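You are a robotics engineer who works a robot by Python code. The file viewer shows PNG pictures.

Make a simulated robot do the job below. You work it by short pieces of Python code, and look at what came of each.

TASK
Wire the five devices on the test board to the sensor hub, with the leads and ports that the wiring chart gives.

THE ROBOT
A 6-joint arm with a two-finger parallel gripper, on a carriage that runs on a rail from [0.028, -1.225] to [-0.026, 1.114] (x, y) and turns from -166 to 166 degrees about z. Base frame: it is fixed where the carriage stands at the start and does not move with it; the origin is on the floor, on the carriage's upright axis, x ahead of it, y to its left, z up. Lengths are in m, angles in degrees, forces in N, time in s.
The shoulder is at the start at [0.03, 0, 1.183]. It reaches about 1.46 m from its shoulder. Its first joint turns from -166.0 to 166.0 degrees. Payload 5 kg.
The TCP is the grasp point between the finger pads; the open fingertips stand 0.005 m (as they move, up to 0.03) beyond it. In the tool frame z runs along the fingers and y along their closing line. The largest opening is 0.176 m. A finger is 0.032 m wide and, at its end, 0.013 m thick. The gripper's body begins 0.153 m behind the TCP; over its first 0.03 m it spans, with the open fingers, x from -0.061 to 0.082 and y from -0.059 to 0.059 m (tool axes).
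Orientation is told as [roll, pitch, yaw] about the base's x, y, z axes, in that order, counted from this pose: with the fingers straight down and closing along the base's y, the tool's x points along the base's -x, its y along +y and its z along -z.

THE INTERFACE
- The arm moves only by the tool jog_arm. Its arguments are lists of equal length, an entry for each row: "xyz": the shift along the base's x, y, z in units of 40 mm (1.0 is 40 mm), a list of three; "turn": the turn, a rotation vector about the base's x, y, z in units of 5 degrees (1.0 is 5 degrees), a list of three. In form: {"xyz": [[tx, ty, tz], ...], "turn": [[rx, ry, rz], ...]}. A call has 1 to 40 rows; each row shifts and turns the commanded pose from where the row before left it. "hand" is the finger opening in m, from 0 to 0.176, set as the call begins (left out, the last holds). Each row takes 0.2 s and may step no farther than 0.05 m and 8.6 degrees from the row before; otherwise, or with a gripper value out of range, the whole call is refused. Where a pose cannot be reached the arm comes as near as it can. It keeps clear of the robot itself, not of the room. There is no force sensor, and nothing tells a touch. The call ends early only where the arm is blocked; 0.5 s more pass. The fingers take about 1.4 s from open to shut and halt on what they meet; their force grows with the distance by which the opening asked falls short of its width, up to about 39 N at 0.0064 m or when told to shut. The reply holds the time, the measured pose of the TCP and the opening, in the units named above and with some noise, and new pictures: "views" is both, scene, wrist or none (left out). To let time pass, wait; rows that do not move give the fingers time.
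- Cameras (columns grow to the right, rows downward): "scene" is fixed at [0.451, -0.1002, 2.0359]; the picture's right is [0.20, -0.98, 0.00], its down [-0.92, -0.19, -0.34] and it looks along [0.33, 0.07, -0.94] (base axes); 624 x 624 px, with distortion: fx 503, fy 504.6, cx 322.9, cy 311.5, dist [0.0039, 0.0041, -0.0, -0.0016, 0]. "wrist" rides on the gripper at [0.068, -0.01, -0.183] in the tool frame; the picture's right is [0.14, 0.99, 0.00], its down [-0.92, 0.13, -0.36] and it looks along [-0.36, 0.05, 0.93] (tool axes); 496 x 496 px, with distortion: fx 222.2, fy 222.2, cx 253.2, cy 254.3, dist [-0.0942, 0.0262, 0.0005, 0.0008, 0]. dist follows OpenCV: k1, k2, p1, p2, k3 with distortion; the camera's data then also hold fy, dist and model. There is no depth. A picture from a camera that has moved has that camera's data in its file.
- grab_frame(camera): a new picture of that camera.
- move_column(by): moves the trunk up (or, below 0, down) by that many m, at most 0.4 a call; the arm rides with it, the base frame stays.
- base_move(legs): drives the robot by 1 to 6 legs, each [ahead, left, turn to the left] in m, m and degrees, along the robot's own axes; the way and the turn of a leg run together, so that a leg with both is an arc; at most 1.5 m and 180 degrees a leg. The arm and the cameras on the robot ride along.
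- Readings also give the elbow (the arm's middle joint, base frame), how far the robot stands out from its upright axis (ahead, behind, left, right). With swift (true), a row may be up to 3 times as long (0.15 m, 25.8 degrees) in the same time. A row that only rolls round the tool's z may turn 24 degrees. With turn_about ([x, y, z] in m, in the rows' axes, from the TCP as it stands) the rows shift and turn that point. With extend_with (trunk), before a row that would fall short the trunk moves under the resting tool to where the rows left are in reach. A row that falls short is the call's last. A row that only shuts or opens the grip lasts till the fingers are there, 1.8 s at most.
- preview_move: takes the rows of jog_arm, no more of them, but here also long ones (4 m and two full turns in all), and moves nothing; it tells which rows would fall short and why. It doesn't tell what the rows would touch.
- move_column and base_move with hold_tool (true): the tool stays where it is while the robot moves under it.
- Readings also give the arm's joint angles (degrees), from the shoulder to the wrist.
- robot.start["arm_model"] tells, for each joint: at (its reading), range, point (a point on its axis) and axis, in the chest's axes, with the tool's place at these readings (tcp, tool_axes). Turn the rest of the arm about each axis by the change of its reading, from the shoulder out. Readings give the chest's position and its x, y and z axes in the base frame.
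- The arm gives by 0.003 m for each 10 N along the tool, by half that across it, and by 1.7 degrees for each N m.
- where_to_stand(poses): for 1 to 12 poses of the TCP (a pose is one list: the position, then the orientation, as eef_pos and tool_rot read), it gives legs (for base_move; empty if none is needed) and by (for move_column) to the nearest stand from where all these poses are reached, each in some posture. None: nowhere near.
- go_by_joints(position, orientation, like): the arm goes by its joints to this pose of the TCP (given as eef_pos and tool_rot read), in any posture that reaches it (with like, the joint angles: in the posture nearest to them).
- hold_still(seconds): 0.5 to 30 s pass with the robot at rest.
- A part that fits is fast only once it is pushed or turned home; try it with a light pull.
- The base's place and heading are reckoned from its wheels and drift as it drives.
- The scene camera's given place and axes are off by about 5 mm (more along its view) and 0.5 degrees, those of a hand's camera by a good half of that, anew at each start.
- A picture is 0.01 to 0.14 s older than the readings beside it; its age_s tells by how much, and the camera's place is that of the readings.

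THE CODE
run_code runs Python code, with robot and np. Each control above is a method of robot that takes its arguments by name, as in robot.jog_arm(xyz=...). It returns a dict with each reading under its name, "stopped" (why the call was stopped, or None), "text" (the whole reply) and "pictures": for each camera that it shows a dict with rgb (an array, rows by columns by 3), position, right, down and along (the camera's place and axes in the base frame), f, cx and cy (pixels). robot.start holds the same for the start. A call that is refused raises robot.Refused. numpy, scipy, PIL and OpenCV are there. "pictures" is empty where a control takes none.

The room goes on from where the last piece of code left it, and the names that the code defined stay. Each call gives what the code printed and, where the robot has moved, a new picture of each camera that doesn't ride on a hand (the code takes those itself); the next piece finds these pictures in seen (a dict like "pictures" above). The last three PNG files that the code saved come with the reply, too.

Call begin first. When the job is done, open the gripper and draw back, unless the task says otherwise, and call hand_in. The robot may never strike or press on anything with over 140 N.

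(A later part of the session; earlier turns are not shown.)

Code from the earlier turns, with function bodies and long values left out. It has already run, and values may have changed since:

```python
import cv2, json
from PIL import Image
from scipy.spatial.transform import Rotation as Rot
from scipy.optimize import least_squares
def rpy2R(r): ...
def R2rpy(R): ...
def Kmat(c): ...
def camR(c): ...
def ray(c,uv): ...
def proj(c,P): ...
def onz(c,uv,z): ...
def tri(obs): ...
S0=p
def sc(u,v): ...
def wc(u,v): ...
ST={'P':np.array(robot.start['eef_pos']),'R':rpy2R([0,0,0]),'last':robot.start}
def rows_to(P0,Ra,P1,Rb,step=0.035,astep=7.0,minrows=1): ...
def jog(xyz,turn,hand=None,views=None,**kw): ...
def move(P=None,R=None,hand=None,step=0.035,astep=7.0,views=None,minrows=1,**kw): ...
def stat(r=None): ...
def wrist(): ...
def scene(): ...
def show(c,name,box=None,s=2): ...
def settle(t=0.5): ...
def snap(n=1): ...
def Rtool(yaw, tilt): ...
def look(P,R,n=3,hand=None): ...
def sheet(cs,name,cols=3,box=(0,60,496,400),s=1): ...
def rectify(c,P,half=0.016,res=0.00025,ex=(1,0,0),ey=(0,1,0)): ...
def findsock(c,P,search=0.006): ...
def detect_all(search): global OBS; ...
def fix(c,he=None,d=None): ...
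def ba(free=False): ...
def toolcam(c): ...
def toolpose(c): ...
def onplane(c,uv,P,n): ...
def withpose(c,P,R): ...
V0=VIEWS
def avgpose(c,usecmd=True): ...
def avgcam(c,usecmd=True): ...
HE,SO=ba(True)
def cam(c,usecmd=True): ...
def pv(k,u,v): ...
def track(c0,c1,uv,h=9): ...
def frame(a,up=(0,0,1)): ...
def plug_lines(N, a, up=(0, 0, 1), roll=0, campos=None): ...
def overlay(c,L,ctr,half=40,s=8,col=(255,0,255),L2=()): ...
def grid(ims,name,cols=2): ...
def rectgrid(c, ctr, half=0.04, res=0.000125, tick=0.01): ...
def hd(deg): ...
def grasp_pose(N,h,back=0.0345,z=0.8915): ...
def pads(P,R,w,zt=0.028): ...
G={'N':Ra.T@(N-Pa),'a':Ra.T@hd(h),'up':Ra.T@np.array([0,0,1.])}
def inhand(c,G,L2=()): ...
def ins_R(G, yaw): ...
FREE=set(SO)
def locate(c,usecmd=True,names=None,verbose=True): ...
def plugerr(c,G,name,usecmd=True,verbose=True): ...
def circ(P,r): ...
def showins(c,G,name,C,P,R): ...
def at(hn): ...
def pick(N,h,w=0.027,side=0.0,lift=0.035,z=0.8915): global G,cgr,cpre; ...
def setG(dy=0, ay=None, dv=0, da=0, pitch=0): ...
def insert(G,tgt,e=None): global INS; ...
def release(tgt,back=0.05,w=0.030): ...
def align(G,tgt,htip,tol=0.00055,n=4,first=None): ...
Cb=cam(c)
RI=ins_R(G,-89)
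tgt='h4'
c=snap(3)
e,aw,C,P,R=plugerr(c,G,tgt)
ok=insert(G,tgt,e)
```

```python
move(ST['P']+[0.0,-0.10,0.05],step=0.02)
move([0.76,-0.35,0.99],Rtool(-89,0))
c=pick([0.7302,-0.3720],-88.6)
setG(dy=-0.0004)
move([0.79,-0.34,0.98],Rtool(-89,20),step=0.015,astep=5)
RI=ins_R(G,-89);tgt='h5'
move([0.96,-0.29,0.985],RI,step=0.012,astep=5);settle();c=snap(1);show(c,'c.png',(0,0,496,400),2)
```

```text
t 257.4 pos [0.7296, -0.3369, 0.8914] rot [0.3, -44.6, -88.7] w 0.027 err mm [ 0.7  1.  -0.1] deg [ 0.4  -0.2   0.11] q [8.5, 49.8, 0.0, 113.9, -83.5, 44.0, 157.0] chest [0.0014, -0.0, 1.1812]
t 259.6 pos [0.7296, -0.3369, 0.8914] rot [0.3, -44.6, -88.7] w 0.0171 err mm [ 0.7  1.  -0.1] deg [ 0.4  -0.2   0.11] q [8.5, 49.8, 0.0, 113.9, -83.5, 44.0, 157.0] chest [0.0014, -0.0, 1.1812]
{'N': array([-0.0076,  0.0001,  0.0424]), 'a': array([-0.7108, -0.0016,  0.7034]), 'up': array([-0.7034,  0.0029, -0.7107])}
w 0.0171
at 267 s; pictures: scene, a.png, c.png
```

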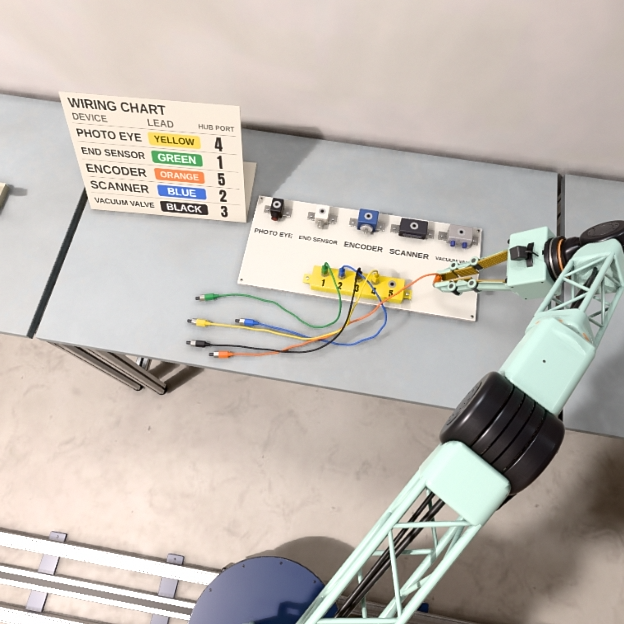

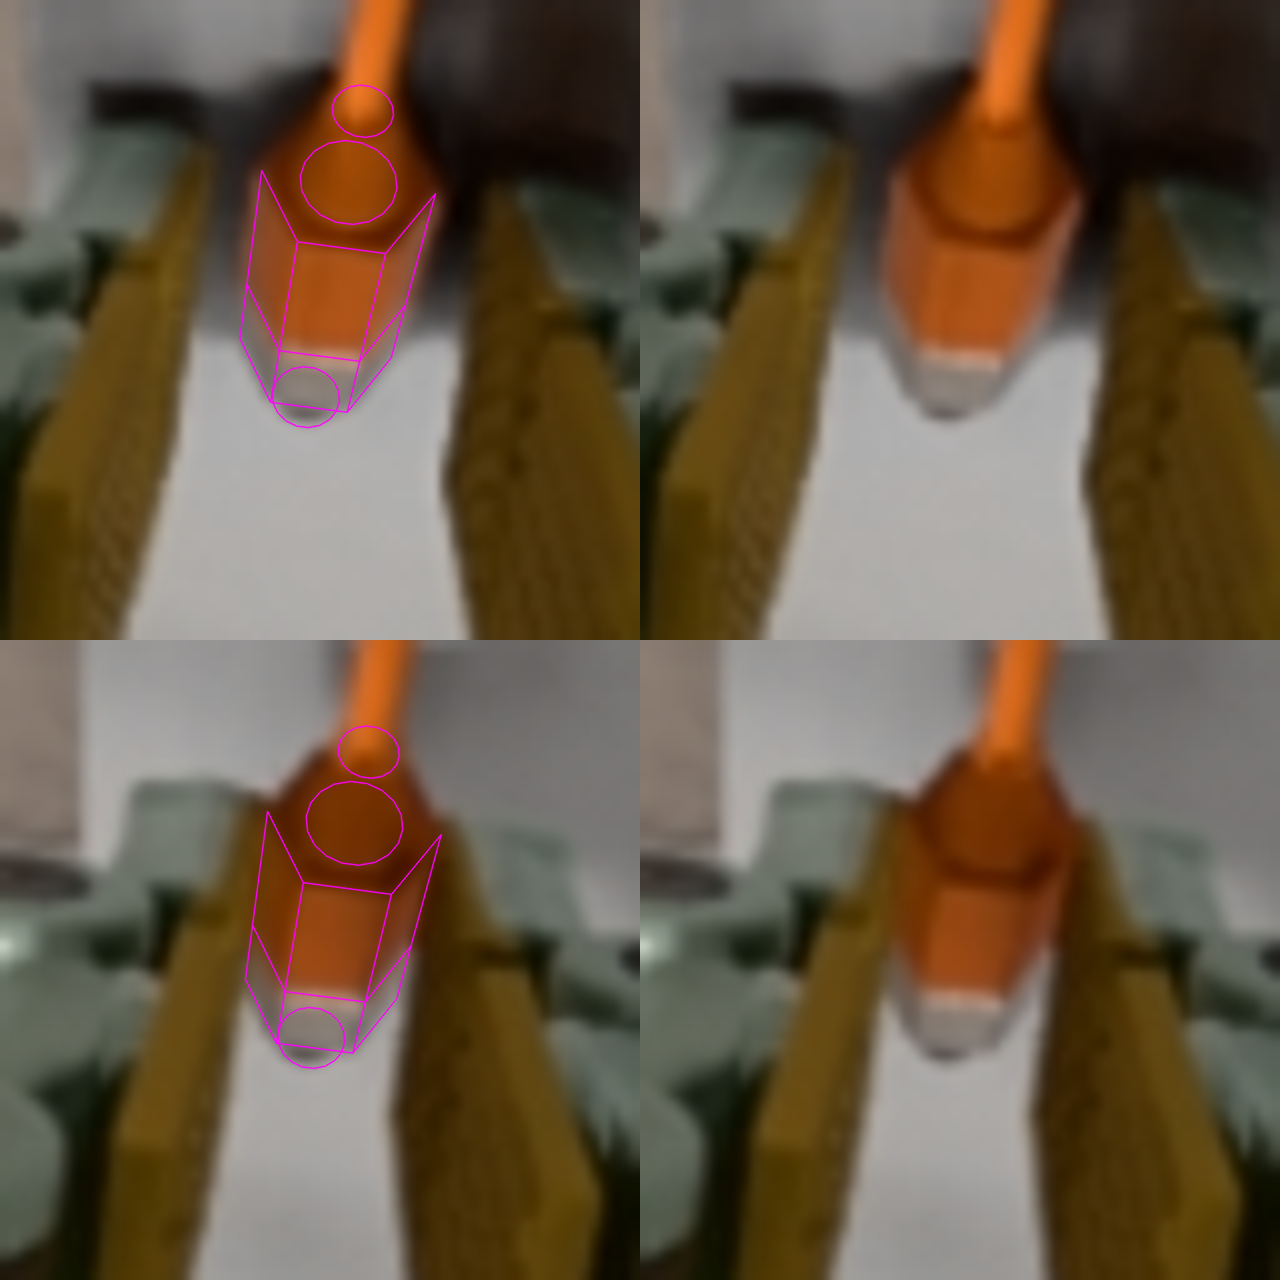

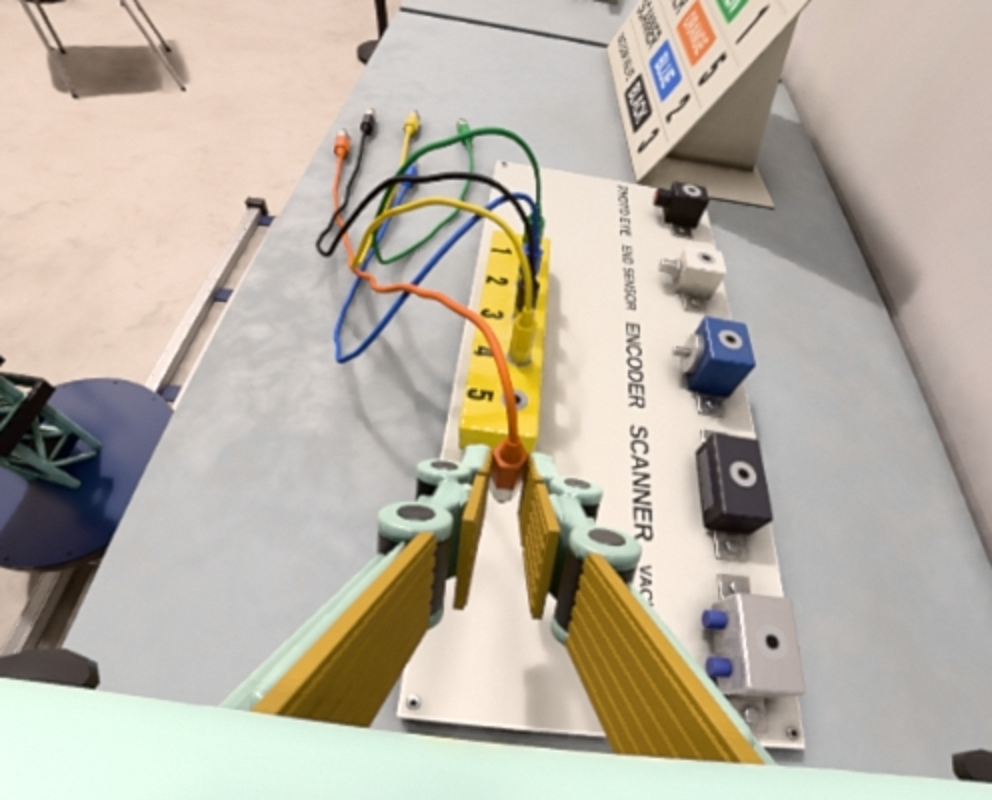

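```python
setG(dv=-0.0003);RI=ins_R(G,-89)
move(at(0.04)+[0.005,-0.03,0],RI,step=0.012)
move(at(0.035)-[0.001,0,0],RI,step=0.01);settle();stat();c=snap(3)
e,aw,C,P,R=plugerr(c,G,tgt)
grid(showins(c,G,tgt,C,P,R),'b.png')
```

```text
t 270.5 pos [0.9636, -0.1921, 0.9717] rot [0.6, 45.7, -88.8] w 0.0171 err mm [ 1.8 -0.4 -0.1] deg [ 0.41 -0.41 -0.23] q [24.7, 64.9, 0.0, 57.5, 40.8, 83.2, 49.8] chest [0.0014, -0.0, 1.1812]
 loc [('scan', 0.98, [-0.04, -0.08]), ('eye', 0.95, [0.05, -0.03]), ('enc', 0.97, [0.02, 0.01]), ('end', 0.96, [-0.0, 0.08]), ('h5', 0.88, [-0.02, 0.02])] d [-0.23  0.27 -0.6 ] [ 0.06  0.04 -0.12]
 tip-socket mm [-0.07  0.6  22.79] nut [-0.12  0.54 34.29] lean deg [0.27 0.32] w 0.0171
at 270 s; pictures: scene, b.png
```

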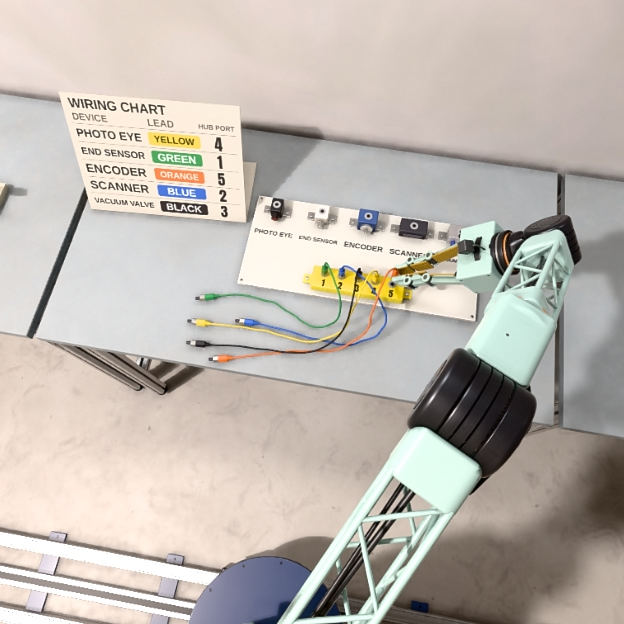

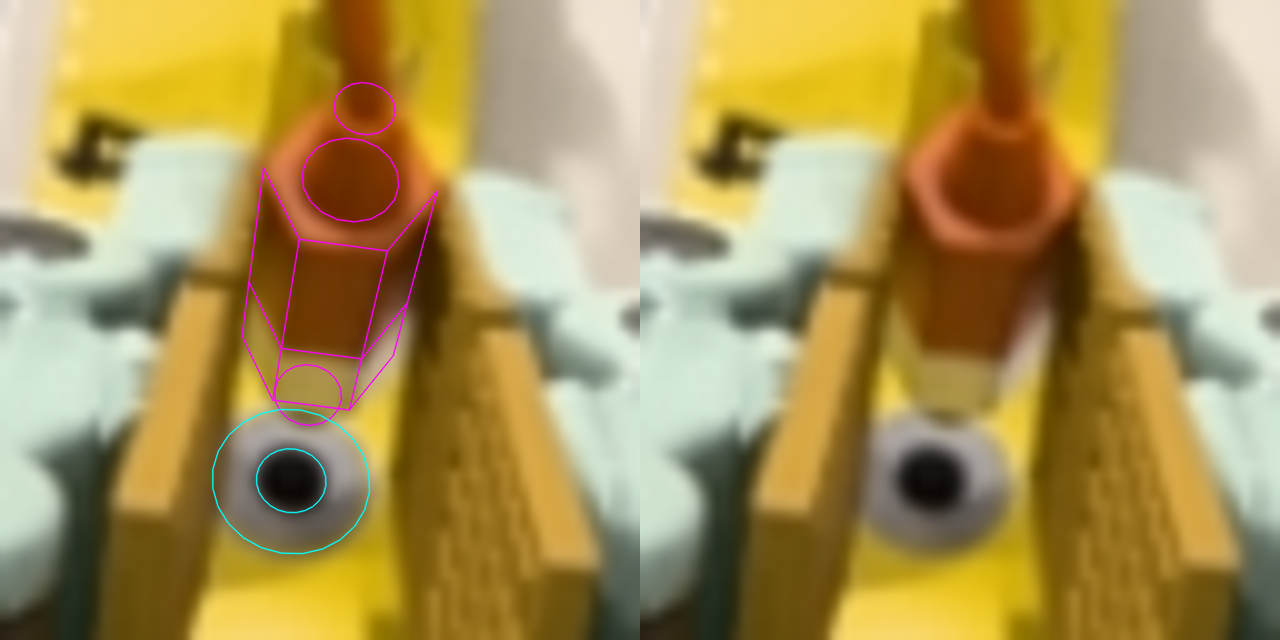

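```python
ok=insert(G,tgt,e);print(ok)
if ok: release(tgt)
```

```text
tip-socket mm [-0.07  0.42 16.54] nut [-0.13  0.35 28.04] lean deg [0.32 0.33] w 0.0171
 tip-socket mm [ 0.15 -0.    2.96] nut [ 0.09 -0.06 14.46] lean deg [0.27 0.32] w 0.0171
cmd tip -1.0 tip-socket mm [-0.03  0.3  -1.73] nut [-0.11  0.22  9.77] lean deg [0.39 0.39] w 0.0171
cmd tip -3.5 tip-socket mm [-0.04  0.41 -3.24] nut [-0.12  0.3   8.26] lean deg [0.43 0.53] w 0.0171
cmd tip -6.0 tip-socket mm [ 0.06  0.45 -5.36] nut [-0.02  0.34  6.14] lean deg [0.42 0.55] w 0.0171
cmd tip -9.0 tip-socket mm [ 0.12  0.4  -6.87] nut [0.01 0.24 4.63] lean deg [0.51 0.82] w 0.0171
cmd tip -12.0 tip-socket mm [ 0.05  0.36 -9.57] nut [-0.02  0.2   1.92] lean deg [0.32 0.8 ] w 0.0171
cmd tip -14.0 tip-socket mm [  0.21   0.33 -11.15] nut [0.16 0.16 0.34] lean deg [0.24 0.81] w 0.0171
cmd tip -15.5 tip-socket mm [  0.09   0.38 -11.9 ] nut [ 0.05  0.22 -0.4 ] lean deg [0.23 0.8 ] w 0.0171
cmd tip -17.0 tip-socket mm [  0.01   0.33 -11.62] nut [-0.02  0.14 -0.12] lean deg [0.16 0.94] w 0.0171
pull  cmd -9.6 tip-socket mm [  0.     0.38 -11.71] nut [-0.02  0.34 -0.21] lean deg [0.09 0.22] w 0.0171
True
at 287 s; pictures: scene, a.png, b.png, c.png
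```

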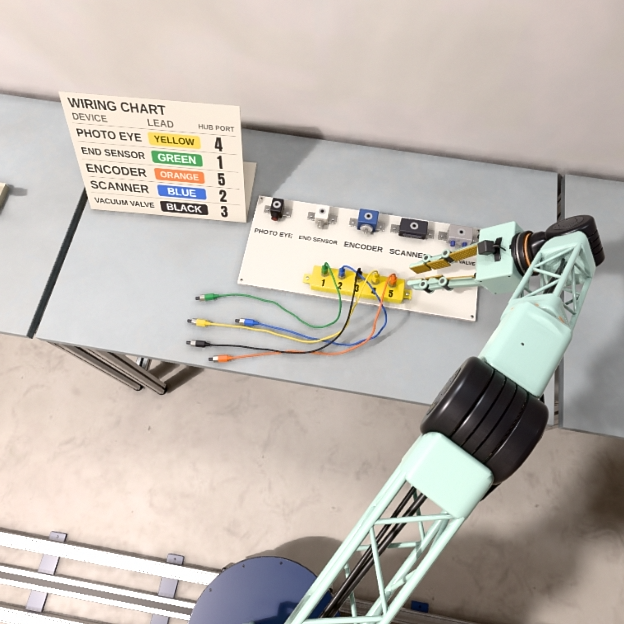

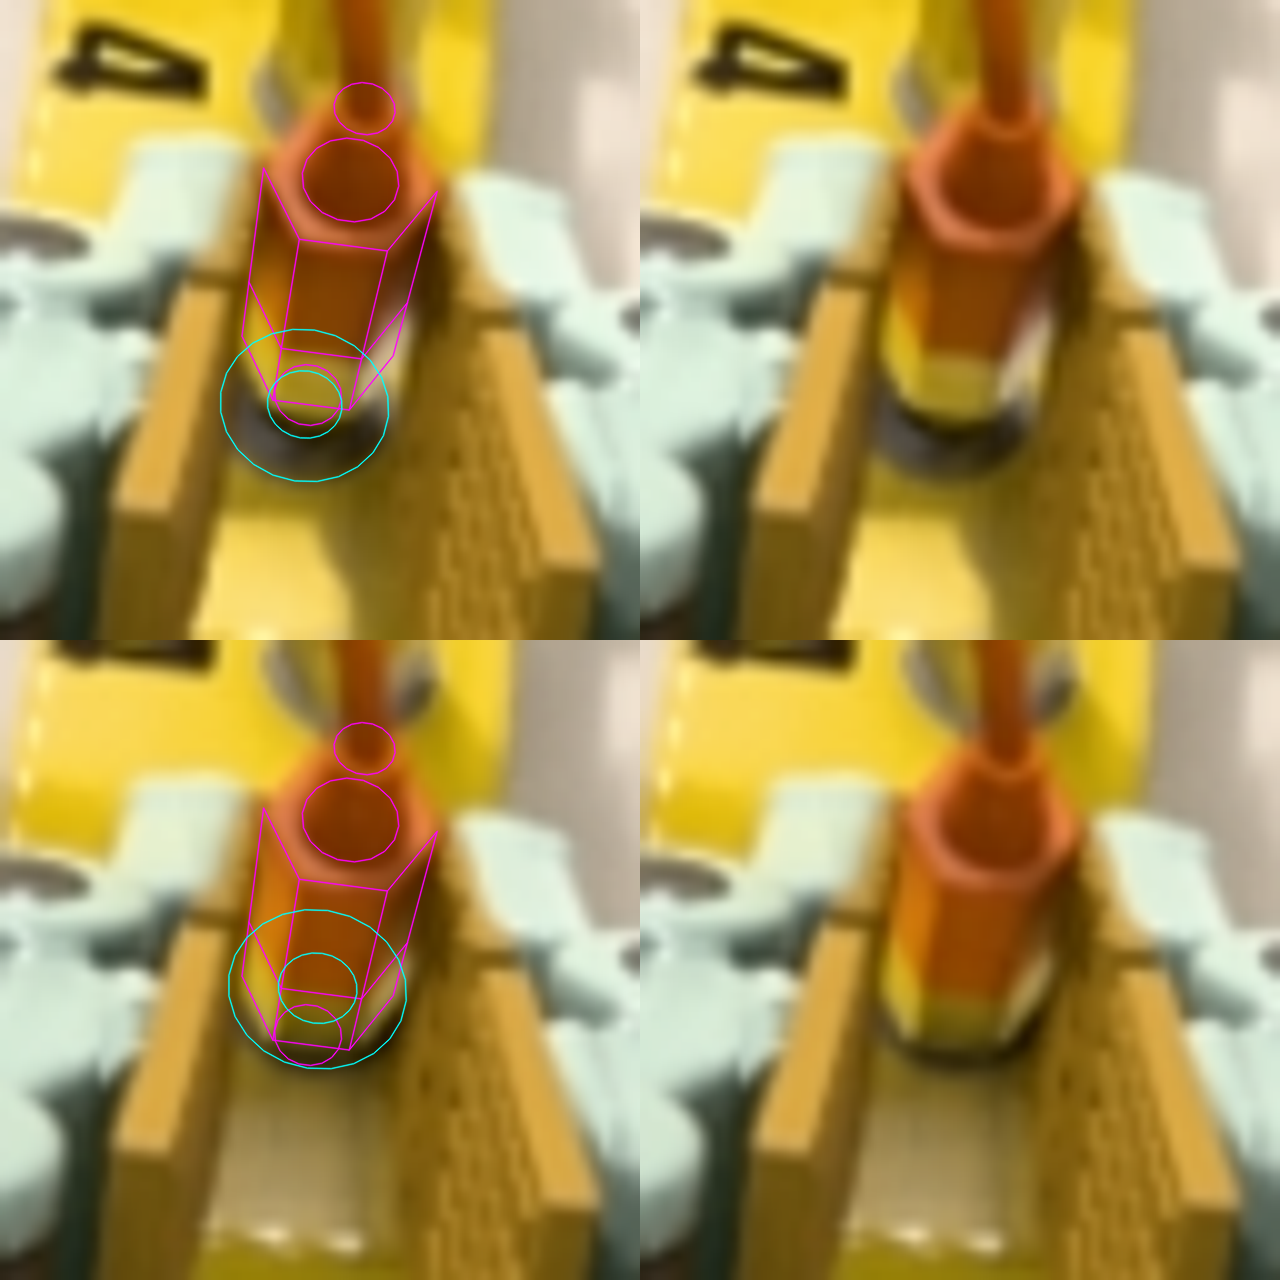

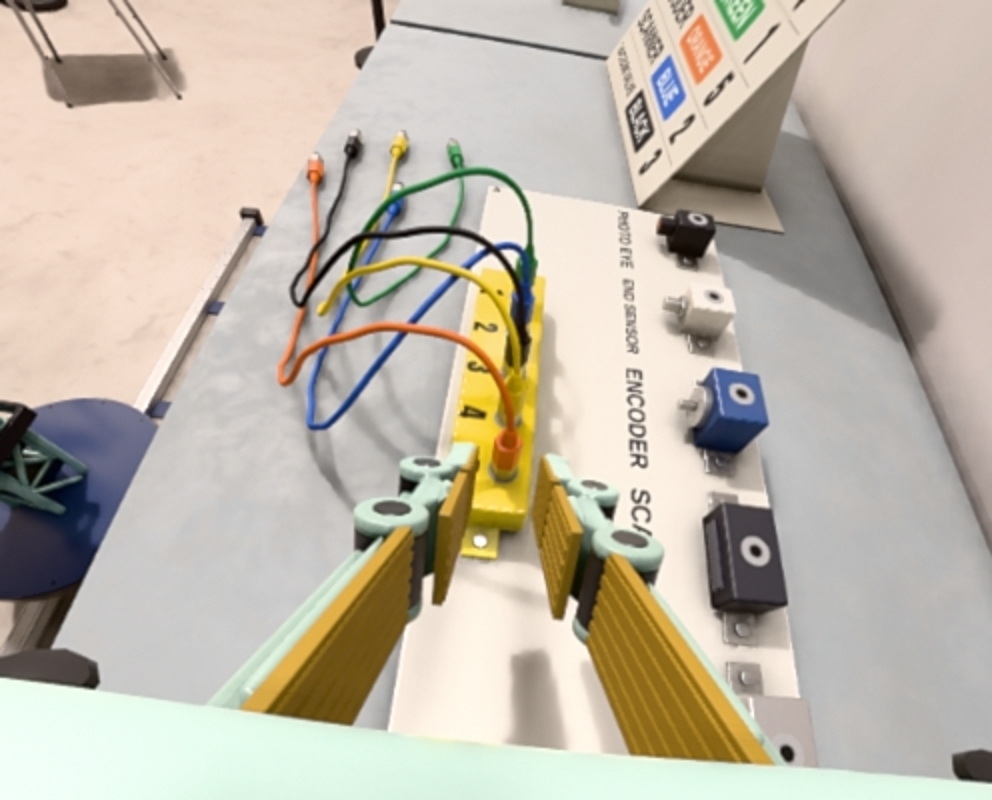

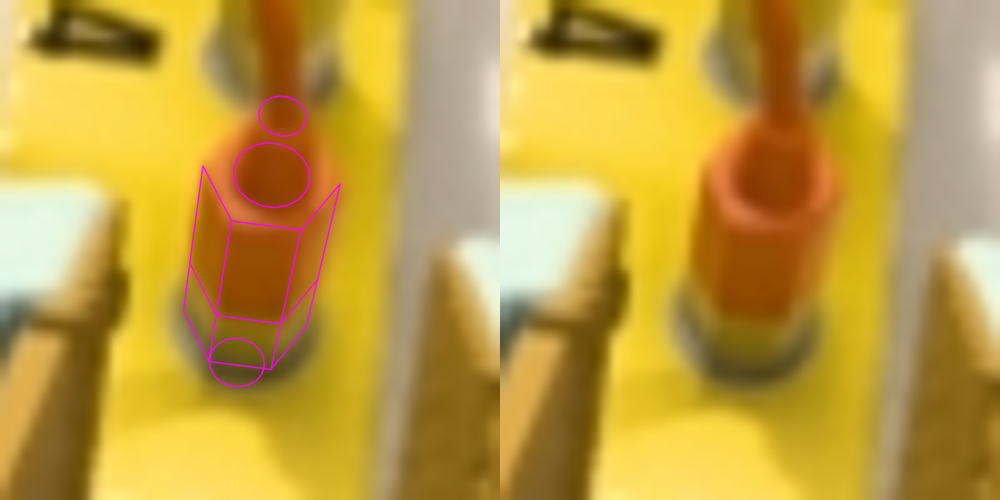

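```python
move(ST['P']+[0,-0.03,0.12],step=0.02)
move([0.88,-0.05,1.12],Rtool(-20,0))
c=look([0.86,0.12,1.10],Rtool(60,0),hand=0.10);Cch=cam(c);show(c,'b.png',None,2)
c=look([0.78,0.27,0.97],Rtool(90,-20),hand=0.13);CL=cam(c)
show(c,'c.png',(0,0,496,400),2.5)
print(onz(S0,np.array([[246,222],[88,210],[256,163]]),0.86))
```

```text
t 295.1 pos [0.8609, 0.1223, 1.0987] rot [0.1, 0.5, 60.0] w 0.0998 err mm [ 0.9  2.3 -1.3] deg [-0.38  0.34 -0.  ] q [-8.4, 37.7, 0.0, 87.8, -0.4, 54.9, -51.3] chest [-0.0004, 0.0002, 1.1826]
t 297.6 pos [0.7809, 0.2716, 0.968] rot [0.2, 20.2, 90.1] w 0.1298 err mm [ 0.9  1.6 -2. ] deg [-0.2   0.19  0.03] q [-27.2, 46.0, 0.0, 92.2, -22.2, 53.6, -47.7] chest [-0.0004, 0.0002, 1.1826]
[[1.0712 0.235  0.86  ]
 [1.0213 0.6565 0.86  ]
 [1.2565 0.2543 0.86  ]]
at 298 s; pictures: scene, b.png, c.png
```

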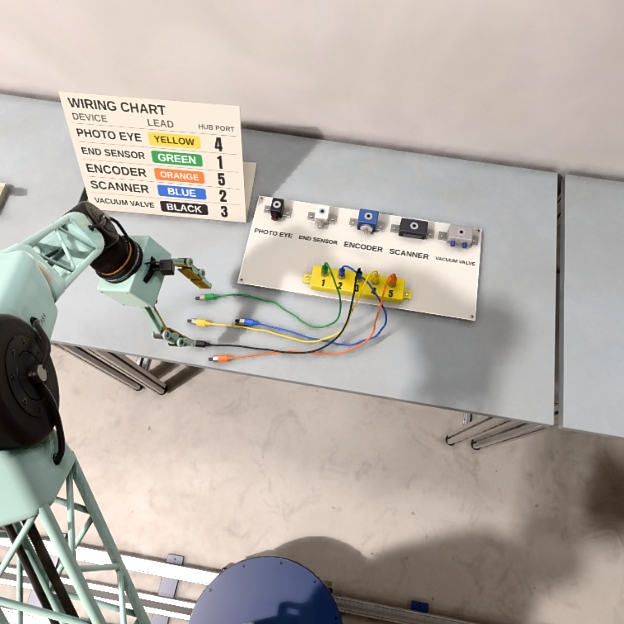

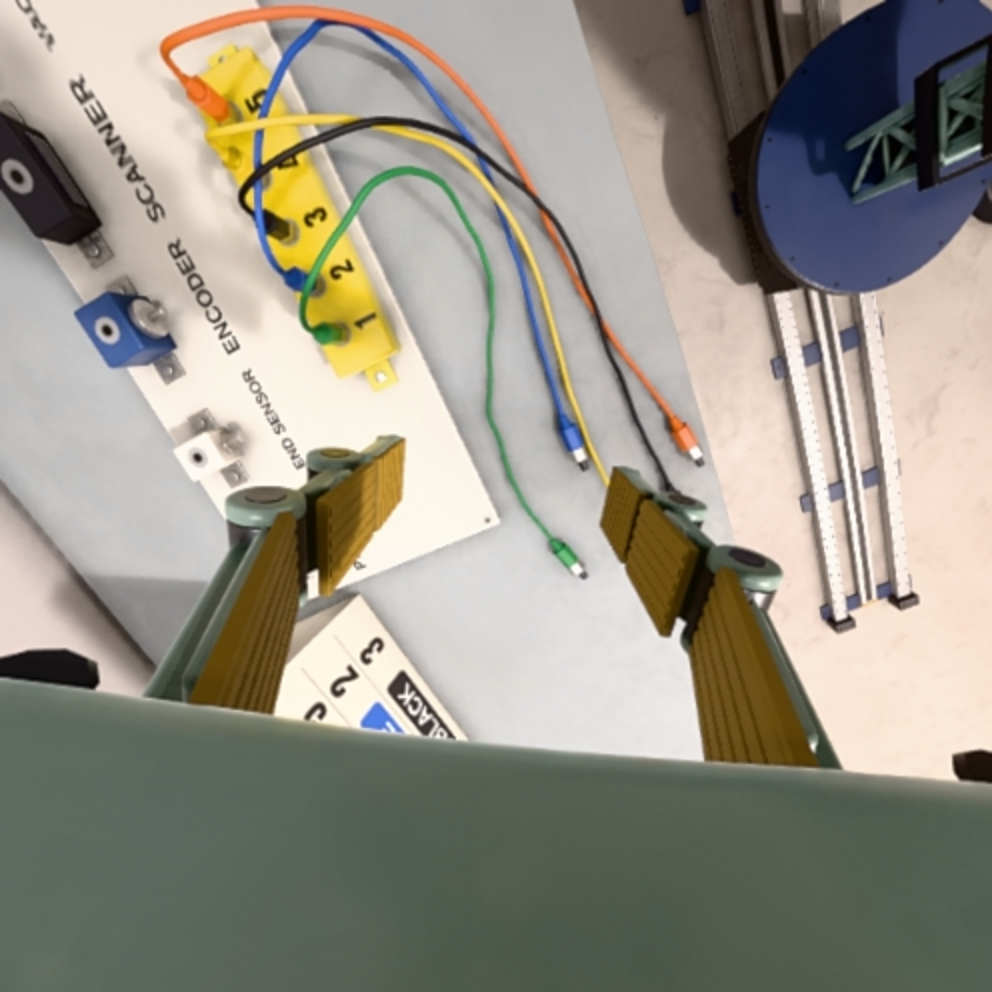

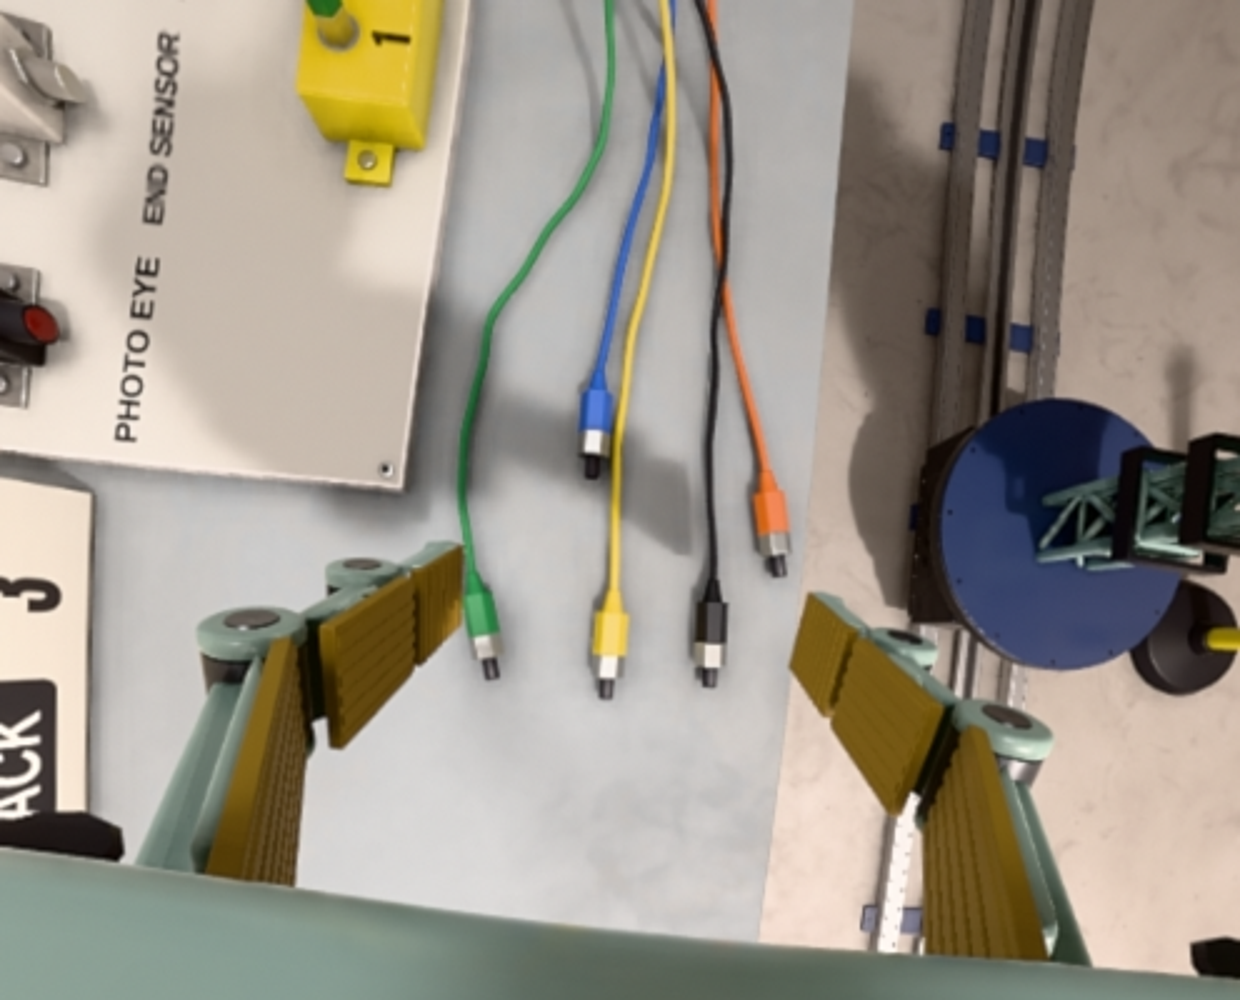

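```python
def rg(c,x,y,half=0.04,res=0.000125): return rectgrid(c,[x,y,0.874],half,res)
pts=onz(CL,np.array([[610,640],[483,620],[596,415],[711,630],[772,520]])/2.5,0.874);print(pts)
grid([rg(CL,*np.round(p[:2],2)) for p in pts[:4]],'a.png')
s=least_squares(lambda x:proj(S0,np.array([1.071+0.993*x[0],0.235+0.117*x[0],x[1]]))-[240,106],[0.1,1.0]);print('chart top',1.071+0.993*s.x[0],0.235+0.117*s.x[0],s.x[1])
def preview(wps):
    X=[];T=[];P,R=ST['P'],ST['R']
    for P1,R1 in wps:
        x,t=rows_to(P,R,np.array(P1),R1,0.15,25);X+=x;T+=t;P,R=np.array(P1),R1
    r=robot.preview_move(xyz=X,turn=T);print(r['text'])
preview([([0.78,0.28,0.93],Rtool(90,45)),([0.85,0.24,1.02],Rtool(90,0)),([0.98,0.18,1.06],Rtool(0,-10)),([1.08,0.13,1.02],Rtool(-90,-45)),([1.126,0.135,0.93],Rtool(-90,-45))])
```

```text
[[0.7854 0.2796 0.874 ]
 [0.8517 0.2778 0.874 ]
 [0.8081 0.1643 0.874 ]
 [0.7338 0.2676 0.874 ]
 [0.7091 0.2057 0.874 ]]
chart top 1.2311852511583277 0.2538737909219782 1.105933766711198
every row is in reach
at 298 s; pictures: scene, a.png
```

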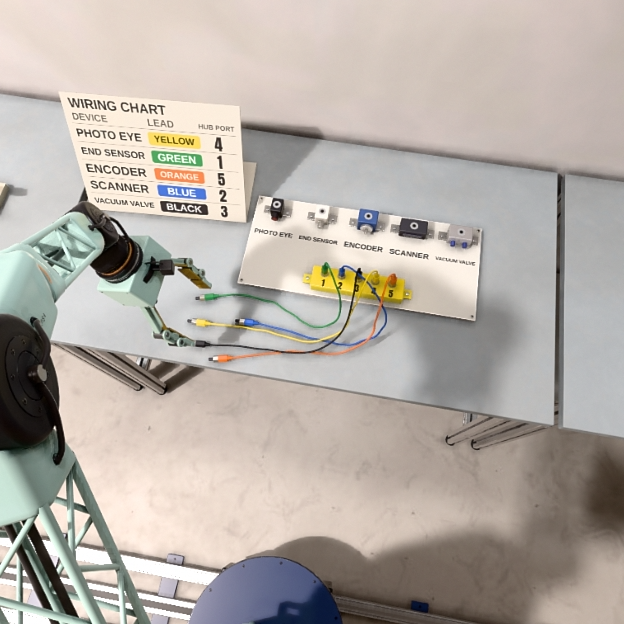

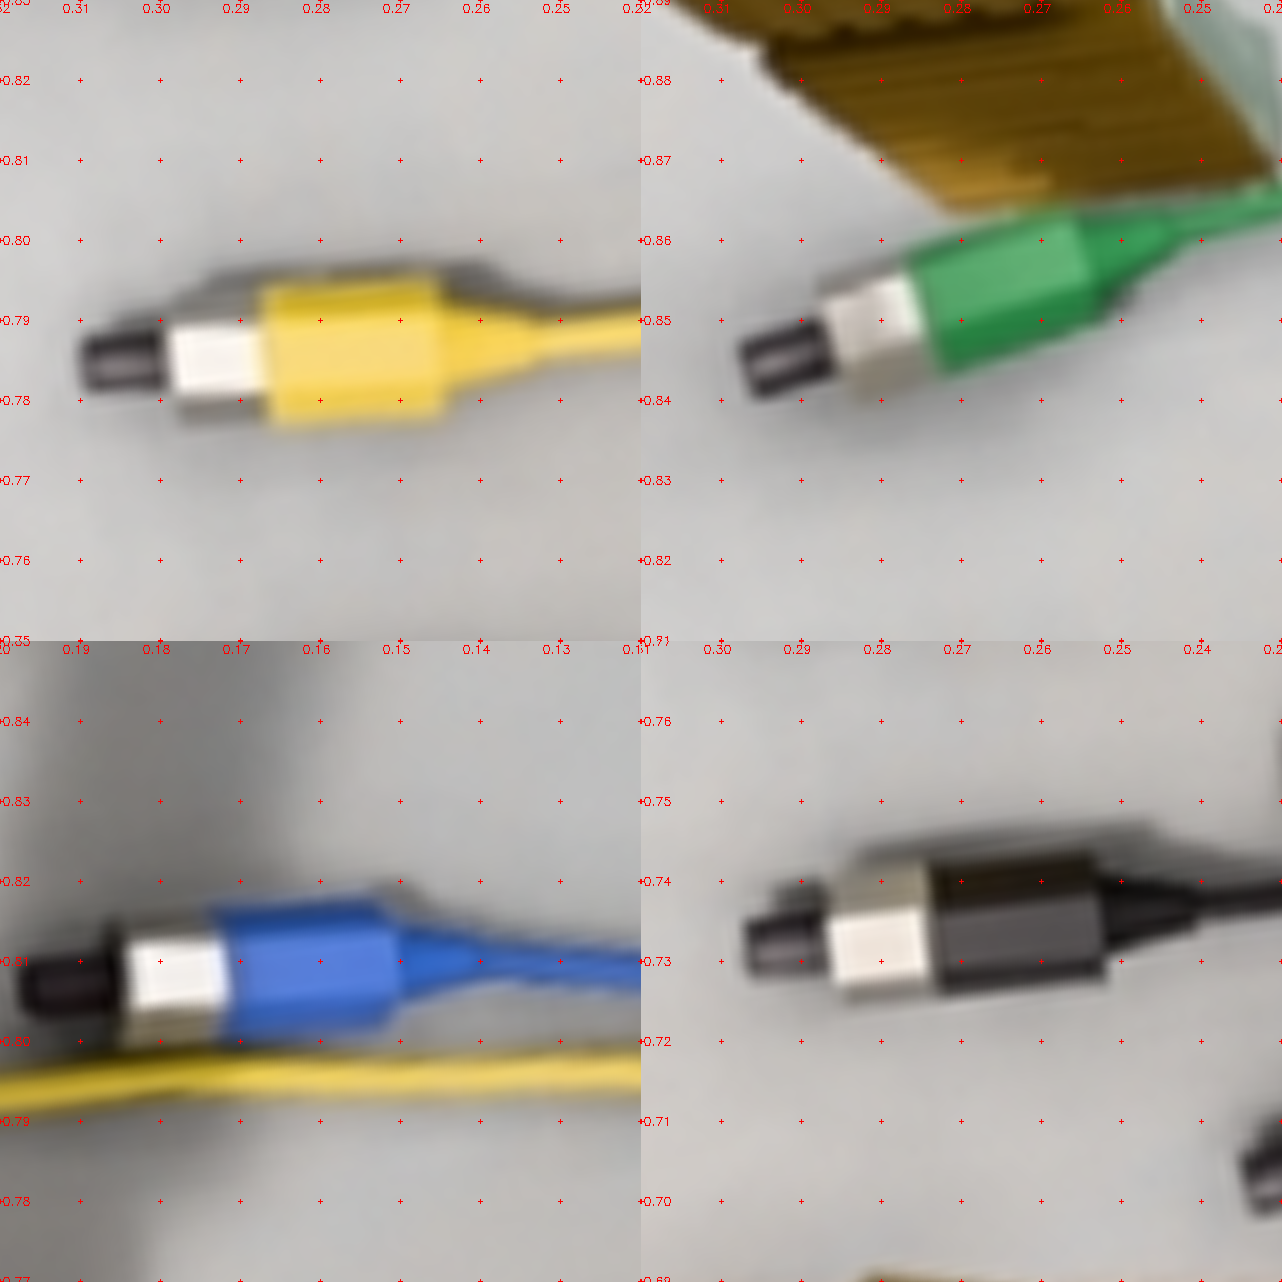

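```python
LC=[locate(c,names=list(SO),verbose=False)[2] for c in V0]
def boardmap(C,z,res=0.0004):
    xs=np.arange(0.90,1.19,res);ys=np.arange(-0.41,0.25,res);X,Y=np.meshgrid(xs,ys)
    P=np.stack([X,Y,0*X+z],-1).reshape(-1,3);uv=proj(C,P).reshape(*X.shape,2).astype(np.float32)
    d=P-C['position'];cosang=(d@C['along'])/np.linalg.norm(d,axis=1)
    im=cv2.remap(C['rgb'],uv[...,0],uv[...,1],cv2.INTER_CUBIC).astype(np.float32)
    bad=(cosang.reshape(X.shape)<0.6)|(uv.min(2)<2)|(uv.max(2)>493)
    im[bad]=np.nan;return im
def patch(C,P,half,res=0.0004): return rectify(C,np.array(P),half,res)[0].astype(np.float32).mean(2)
def match(ref,img,res=0.0004):
    r=cv2.matchTemplate(img,ref,cv2.TM_CCOEFF_NORMED);i,j=np.unravel_index(r.argmax(),r.shape)
    if i in(0,r.shape[0]-1) or j in(0,r.shape[1]-1): return None,0
    dx=0.5*(r[i,j-1]-r[i,j+1])/(r[i,j-1]-2*r[i,j]+r[i,j+1]);dy=0.5*(r[i-1,j]-r[i+1,j])/(r[i-1,j]-2*r[i,j]+r[i+1,j])
    m=(r.shape[0]-1)/2;return np.array([j+dx-m,i+dy-m,0])*res,r[i,j]
for z in [0.867,0.868,0.869,0.870,0.871,0.872]:
    P=np.array([1.066,-0.08,z]);ref=patch(LC[0],P,0.012);o=[]
    for C in LC[1:]:
        d,q=match(ref,patch(C,P,0.018))
        if q>0.85:o.append(d[:2])
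    print(z,len(o),(np.sqrt((np.array(o)**2).mean(0))*1000).round(2))
M=[boardmap(C,0.870) for C in LC]
import warnings;warnings.simplefilter('ignore')
MM=np.nan_to_num(np.nanmedian(M,0))
Image.fromarray(np.clip(MM,0,255).astype(np.uint8).transpose(1,0,2)[::-1,::-1]).save('a.png')
```

```text
0.867 11 [1.75 1.38]
0.868 11 [1.35 1.06]
0.869 11 [0.96 0.73]
0.87 11 [0.57 0.42]
0.871 11 [0.19 0.11]
0.872 11 [0.24 0.25]
at 298 s; pictures: a.png
```

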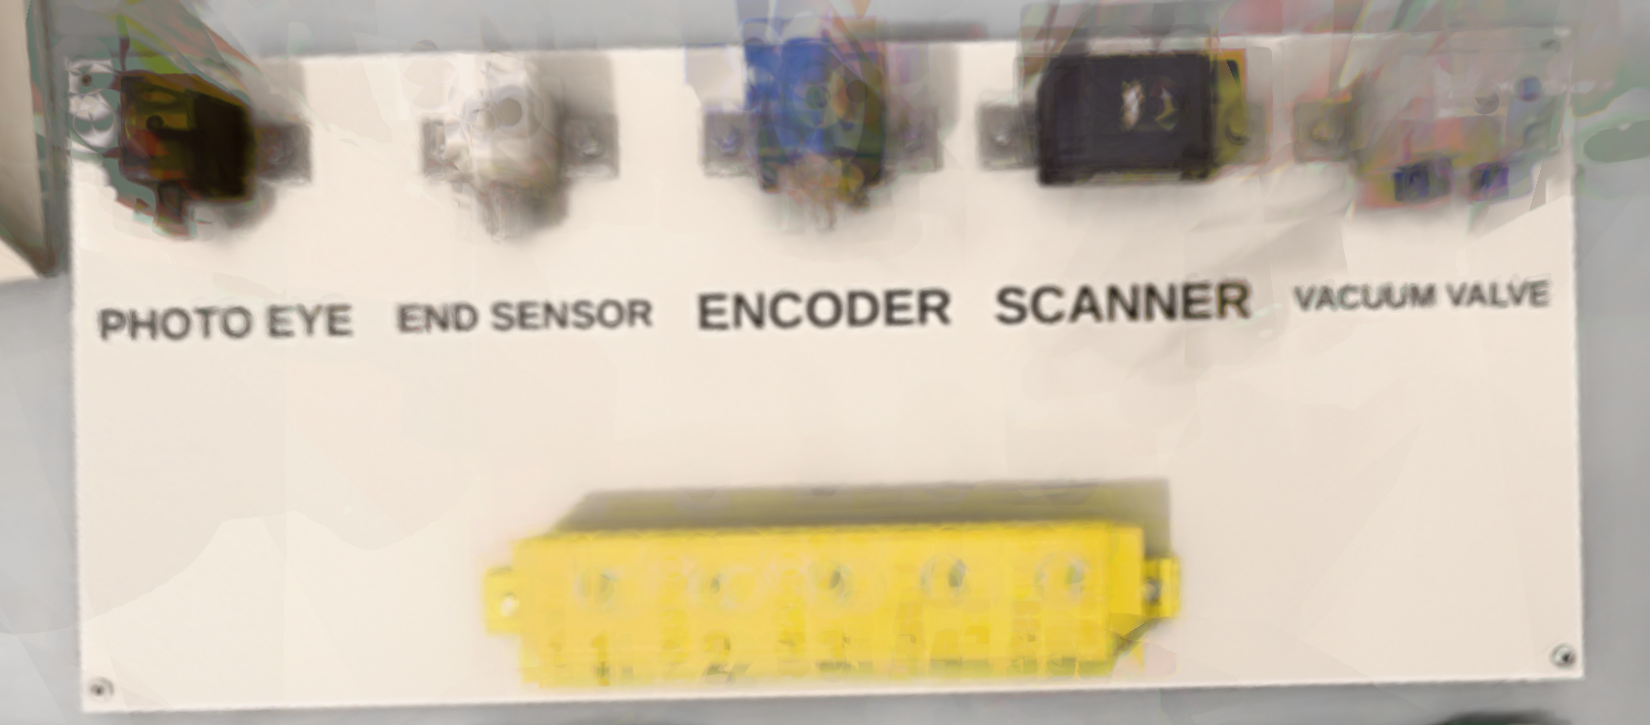

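```python
ZB=0.8714
LM=[]
for y in np.arange(0.198,-0.37,-0.0245):
    P=np.array([1.0606+(0.2-y)*0.0222,y,ZB])
    ps=[]
    for C in LC:
        uv=proj(C,P)
        if (P-C['position'])@C['along']>0.05 and uv.min()>15 and uv.max()<480 and np.linalg.norm(P-C['position'])<0.45:
            im=rectify(C,P,0.012,0.0004)[0].astype(np.float32);col=im.mean((0,1));g=im.mean(2)
            top=np.percentile(g,90)
            if top>170 and col[2]/col[0]>0.8: ps.append(g/top)
    ref=np.median(ps,0).astype(np.float32)
    good=[p for p in ps if np.corrcoef(p.ravel(),ref.ravel())[0,1]>0.9]
    if len(good)>=2: LM.append((P,np.mean(good,0).astype(np.float32)))
print(len(LM))
def locate(c,usecmd=True,names=None,verbose=True):
    C=cam(c,usecmd);obs=[]
    for n in (names or FREE):
        f=findsock(C,SO[n],0.004)
        if f and f[3]>50 and f[2]>0.88: obs.append((n,f[0],f[2],SO[n],0.12))
    for i,(P,ref) in enumerate(LM):
        uv=proj(C,P);dd=P-C['position']
        if dd@C['along']<0.5*np.linalg.norm(dd) or uv.min()<15 or uv.max()>480 or np.linalg.norm(dd)>0.42: continue
        d,q=match(ref,patch(C,P,0.016))
        if q>0.88: obs.append((i,proj(C,P+d),q,P,0.18))
    Pa,Ra=avgpose(c,usecmd)
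    def mk(x): return Pa+x[:3],Rot.from_rotvec(x[3:]).as_matrix()@Ra
    def res(x):
        Cx=fix(withpose(c,*mk(x)))
        return np.r_[np.ravel([(proj(Cx,o[3])-o[1])/o[4] for o in obs]),x[:3]/0.0006,x[3:]/0.002]
    s=least_squares(res,np.zeros(6),loss='soft_l1',x_scale=0.001)
    if verbose: print(' loc',[(o[0],np.round(e*o[4],2).tolist()) for o,e in zip(obs,s.fun[:2*len(obs)].reshape(-1,2))],'d',np.round(s.x[:3]*1000,2),np.degrees(s.x[3:]).round(2))
    else: print(' n',len(obs),end='')
    P,R=mk(s.x);return P,R,fix(withpose(c,P,R))
_=locate(V0[11],names=list(SO))
move([0.785,0.26,0.96],Rtool(92,20))
c=pick([0.7852,0.2987],92.7)
```

```text
24
 loc [('h1', [-0.11, -0.17]), ('h2', [-0.07, -0.06]), ('h3', [0.0, -0.04]), ('h4', [0.11, 0.0]), ('h5', [0.07, 0.0]), ('end', [-0.04, 0.03]), ('enc', [-0.05, 0.06]), ('valve', [0.02, -0.09]), (6, [0.01, -0.04]), (7, [0.0, -0.03]), (8, [-0.02, -0.02]), (9, [0.04, 0.15]), (10, [-0.02, 0.08]), (11, [0.0, 0.11]), (12, [0.01, 0.1]), (13, [0.02, 0.07]), (14, [0.07, 0.06]), (15, [0.04, 0.05]), (16, [-0.01, 0.02]), (17, [0.14, 0.02]), (18, [0.17, -0.04])] d [ 0.3  -0.07  0.22] [ 0.06 -0.06  0.11]
t 304.1 pos [0.7861, 0.2654, 0.8914] rot [0.0, -44.9, 92.8] w 0.0271 err mm [ 0.2  1.7 -0.1] deg [-0.1 -0.   0.1] q [-2.3, 52.6, 0.0, 104.3, 68.0, 49.7, -148.9] chest [-0.0001, -0.0013, 1.1822]
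t 306.6 pos [0.7866, 0.2659, 0.8915] rot [-0.1, -44.9, 92.9] w 0.0173 err mm [0.7 2.2 0. ] deg [-0.1  -0.08  0.13] q [-2.3, 52.5, 0.0, 104.4, 68.0, 49.5, -148.9] chest [-0.0001, -0.0013, 1.1822]
{'N': array([-0.0065,  0.0002,  0.0408]), 'a': array([-0.7082, -0.0015,  0.706 ]), 'up': array([-0.706 , -0.0008, -0.7082])}
w 0.0173
at 308 s; pictures: scene, a.png
```

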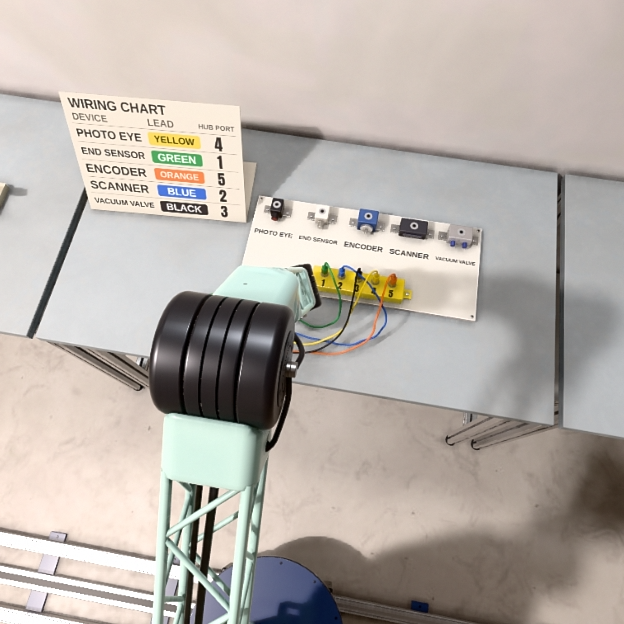

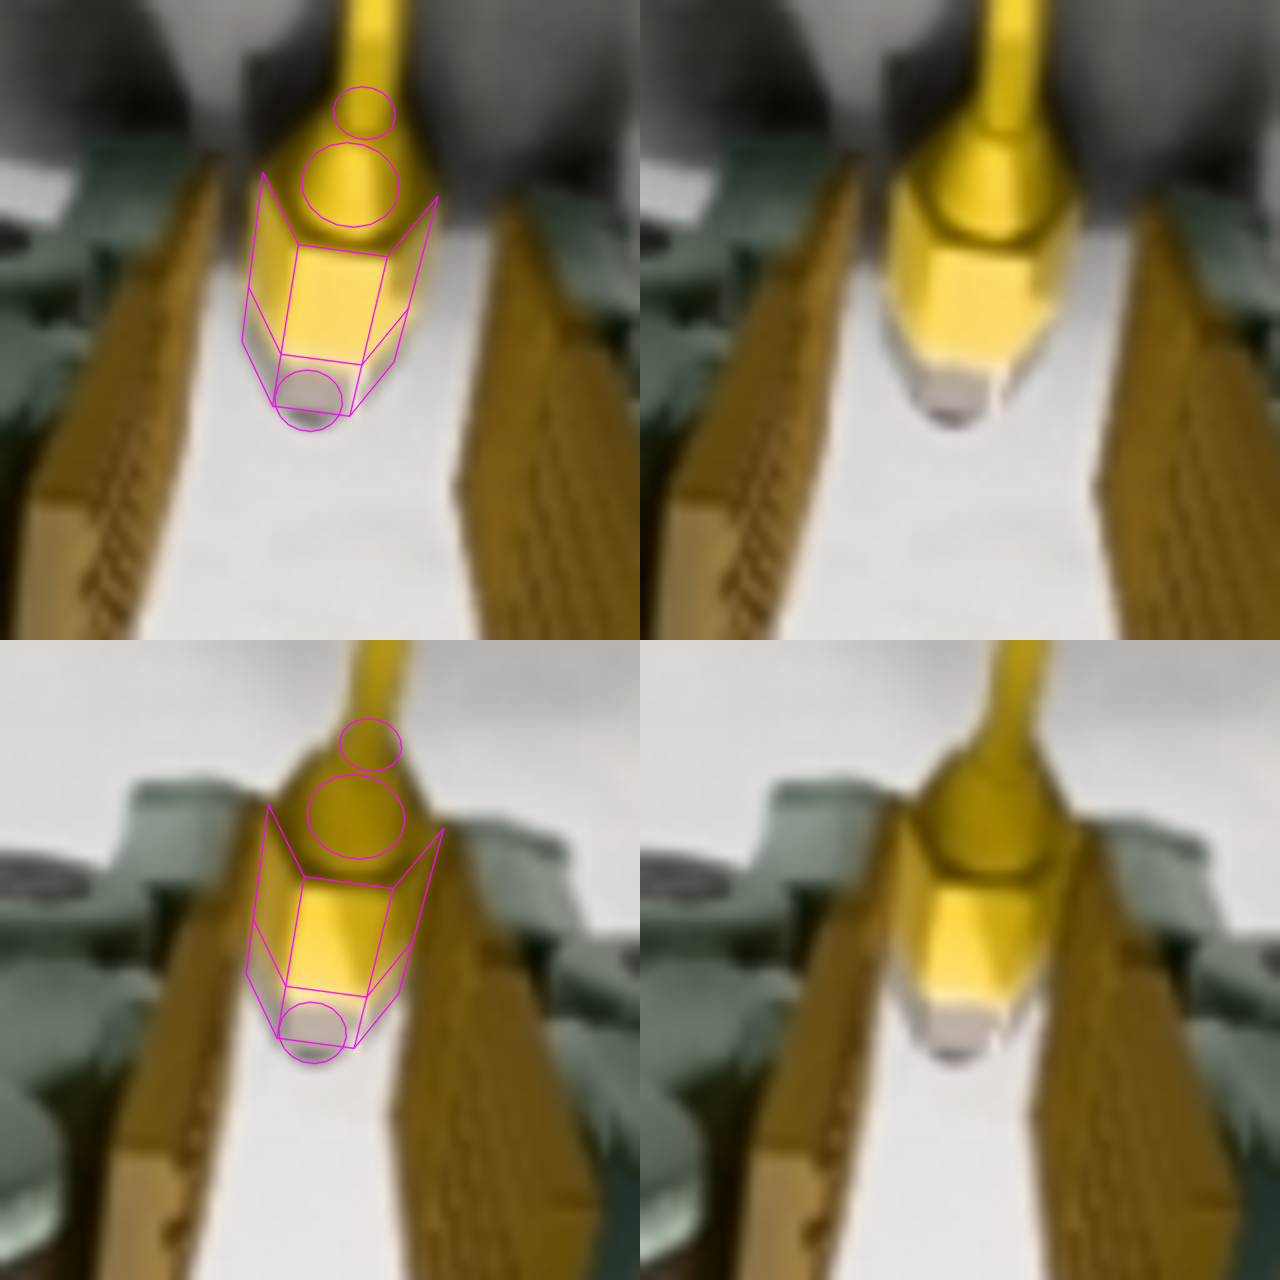

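```python
setG(dy=-0.0003,dv=0.0002)
cs=[]
move([0.80,0.255,0.98],Rtool(90,20),step=0.015,astep=5)
move([0.88,0.24,1.03],Rtool(50,0),step=0.015,astep=5);cs.append(wrist())
move([0.98,0.19,1.04],Rtool(0,-15),step=0.015,astep=5);cs.append(wrist())
move([1.06,0.14,1.02],Rtool(-55,-35),step=0.015,astep=5);cs.append(wrist());stat()
RI=ins_R(G,-89);tgt='eye'
move(at(0.06)+[-0.01,-0.01,0],RI,step=0.015,astep=5);settle();stat();cs.append(wrist())
sheet(cs,'c.png',cols=2,box=(0,0,496,400),s=1.5)
```

```text
t 316.8 pos [1.0212, 0.1651, 1.0278] rot [3.2, 25.9, -27.4] w 0.0173 err mm [-38.8  25.1   7.8] deg [-3.95 -8.74 25.91] q [-4.2, 78.6, 0.0, 9.7, 17.3, 111.6, 35.9] chest [-0.0005, 0.0001, 1.1824]
t 319.6 pos [1.0771, 0.1515, 1.0071] rot [8.9, 34.8, -58.7] w 0.0173 err mm [-39.3  24.7   8.2] deg [-8.02 -9.49 24.46] q [1.9, 72.4, 0.0, 30.4, 33.8, 89.7, 55.6] chest [0.0004, 0.0007, 1.1839]
at 320 s; pictures: scene, c.png
```

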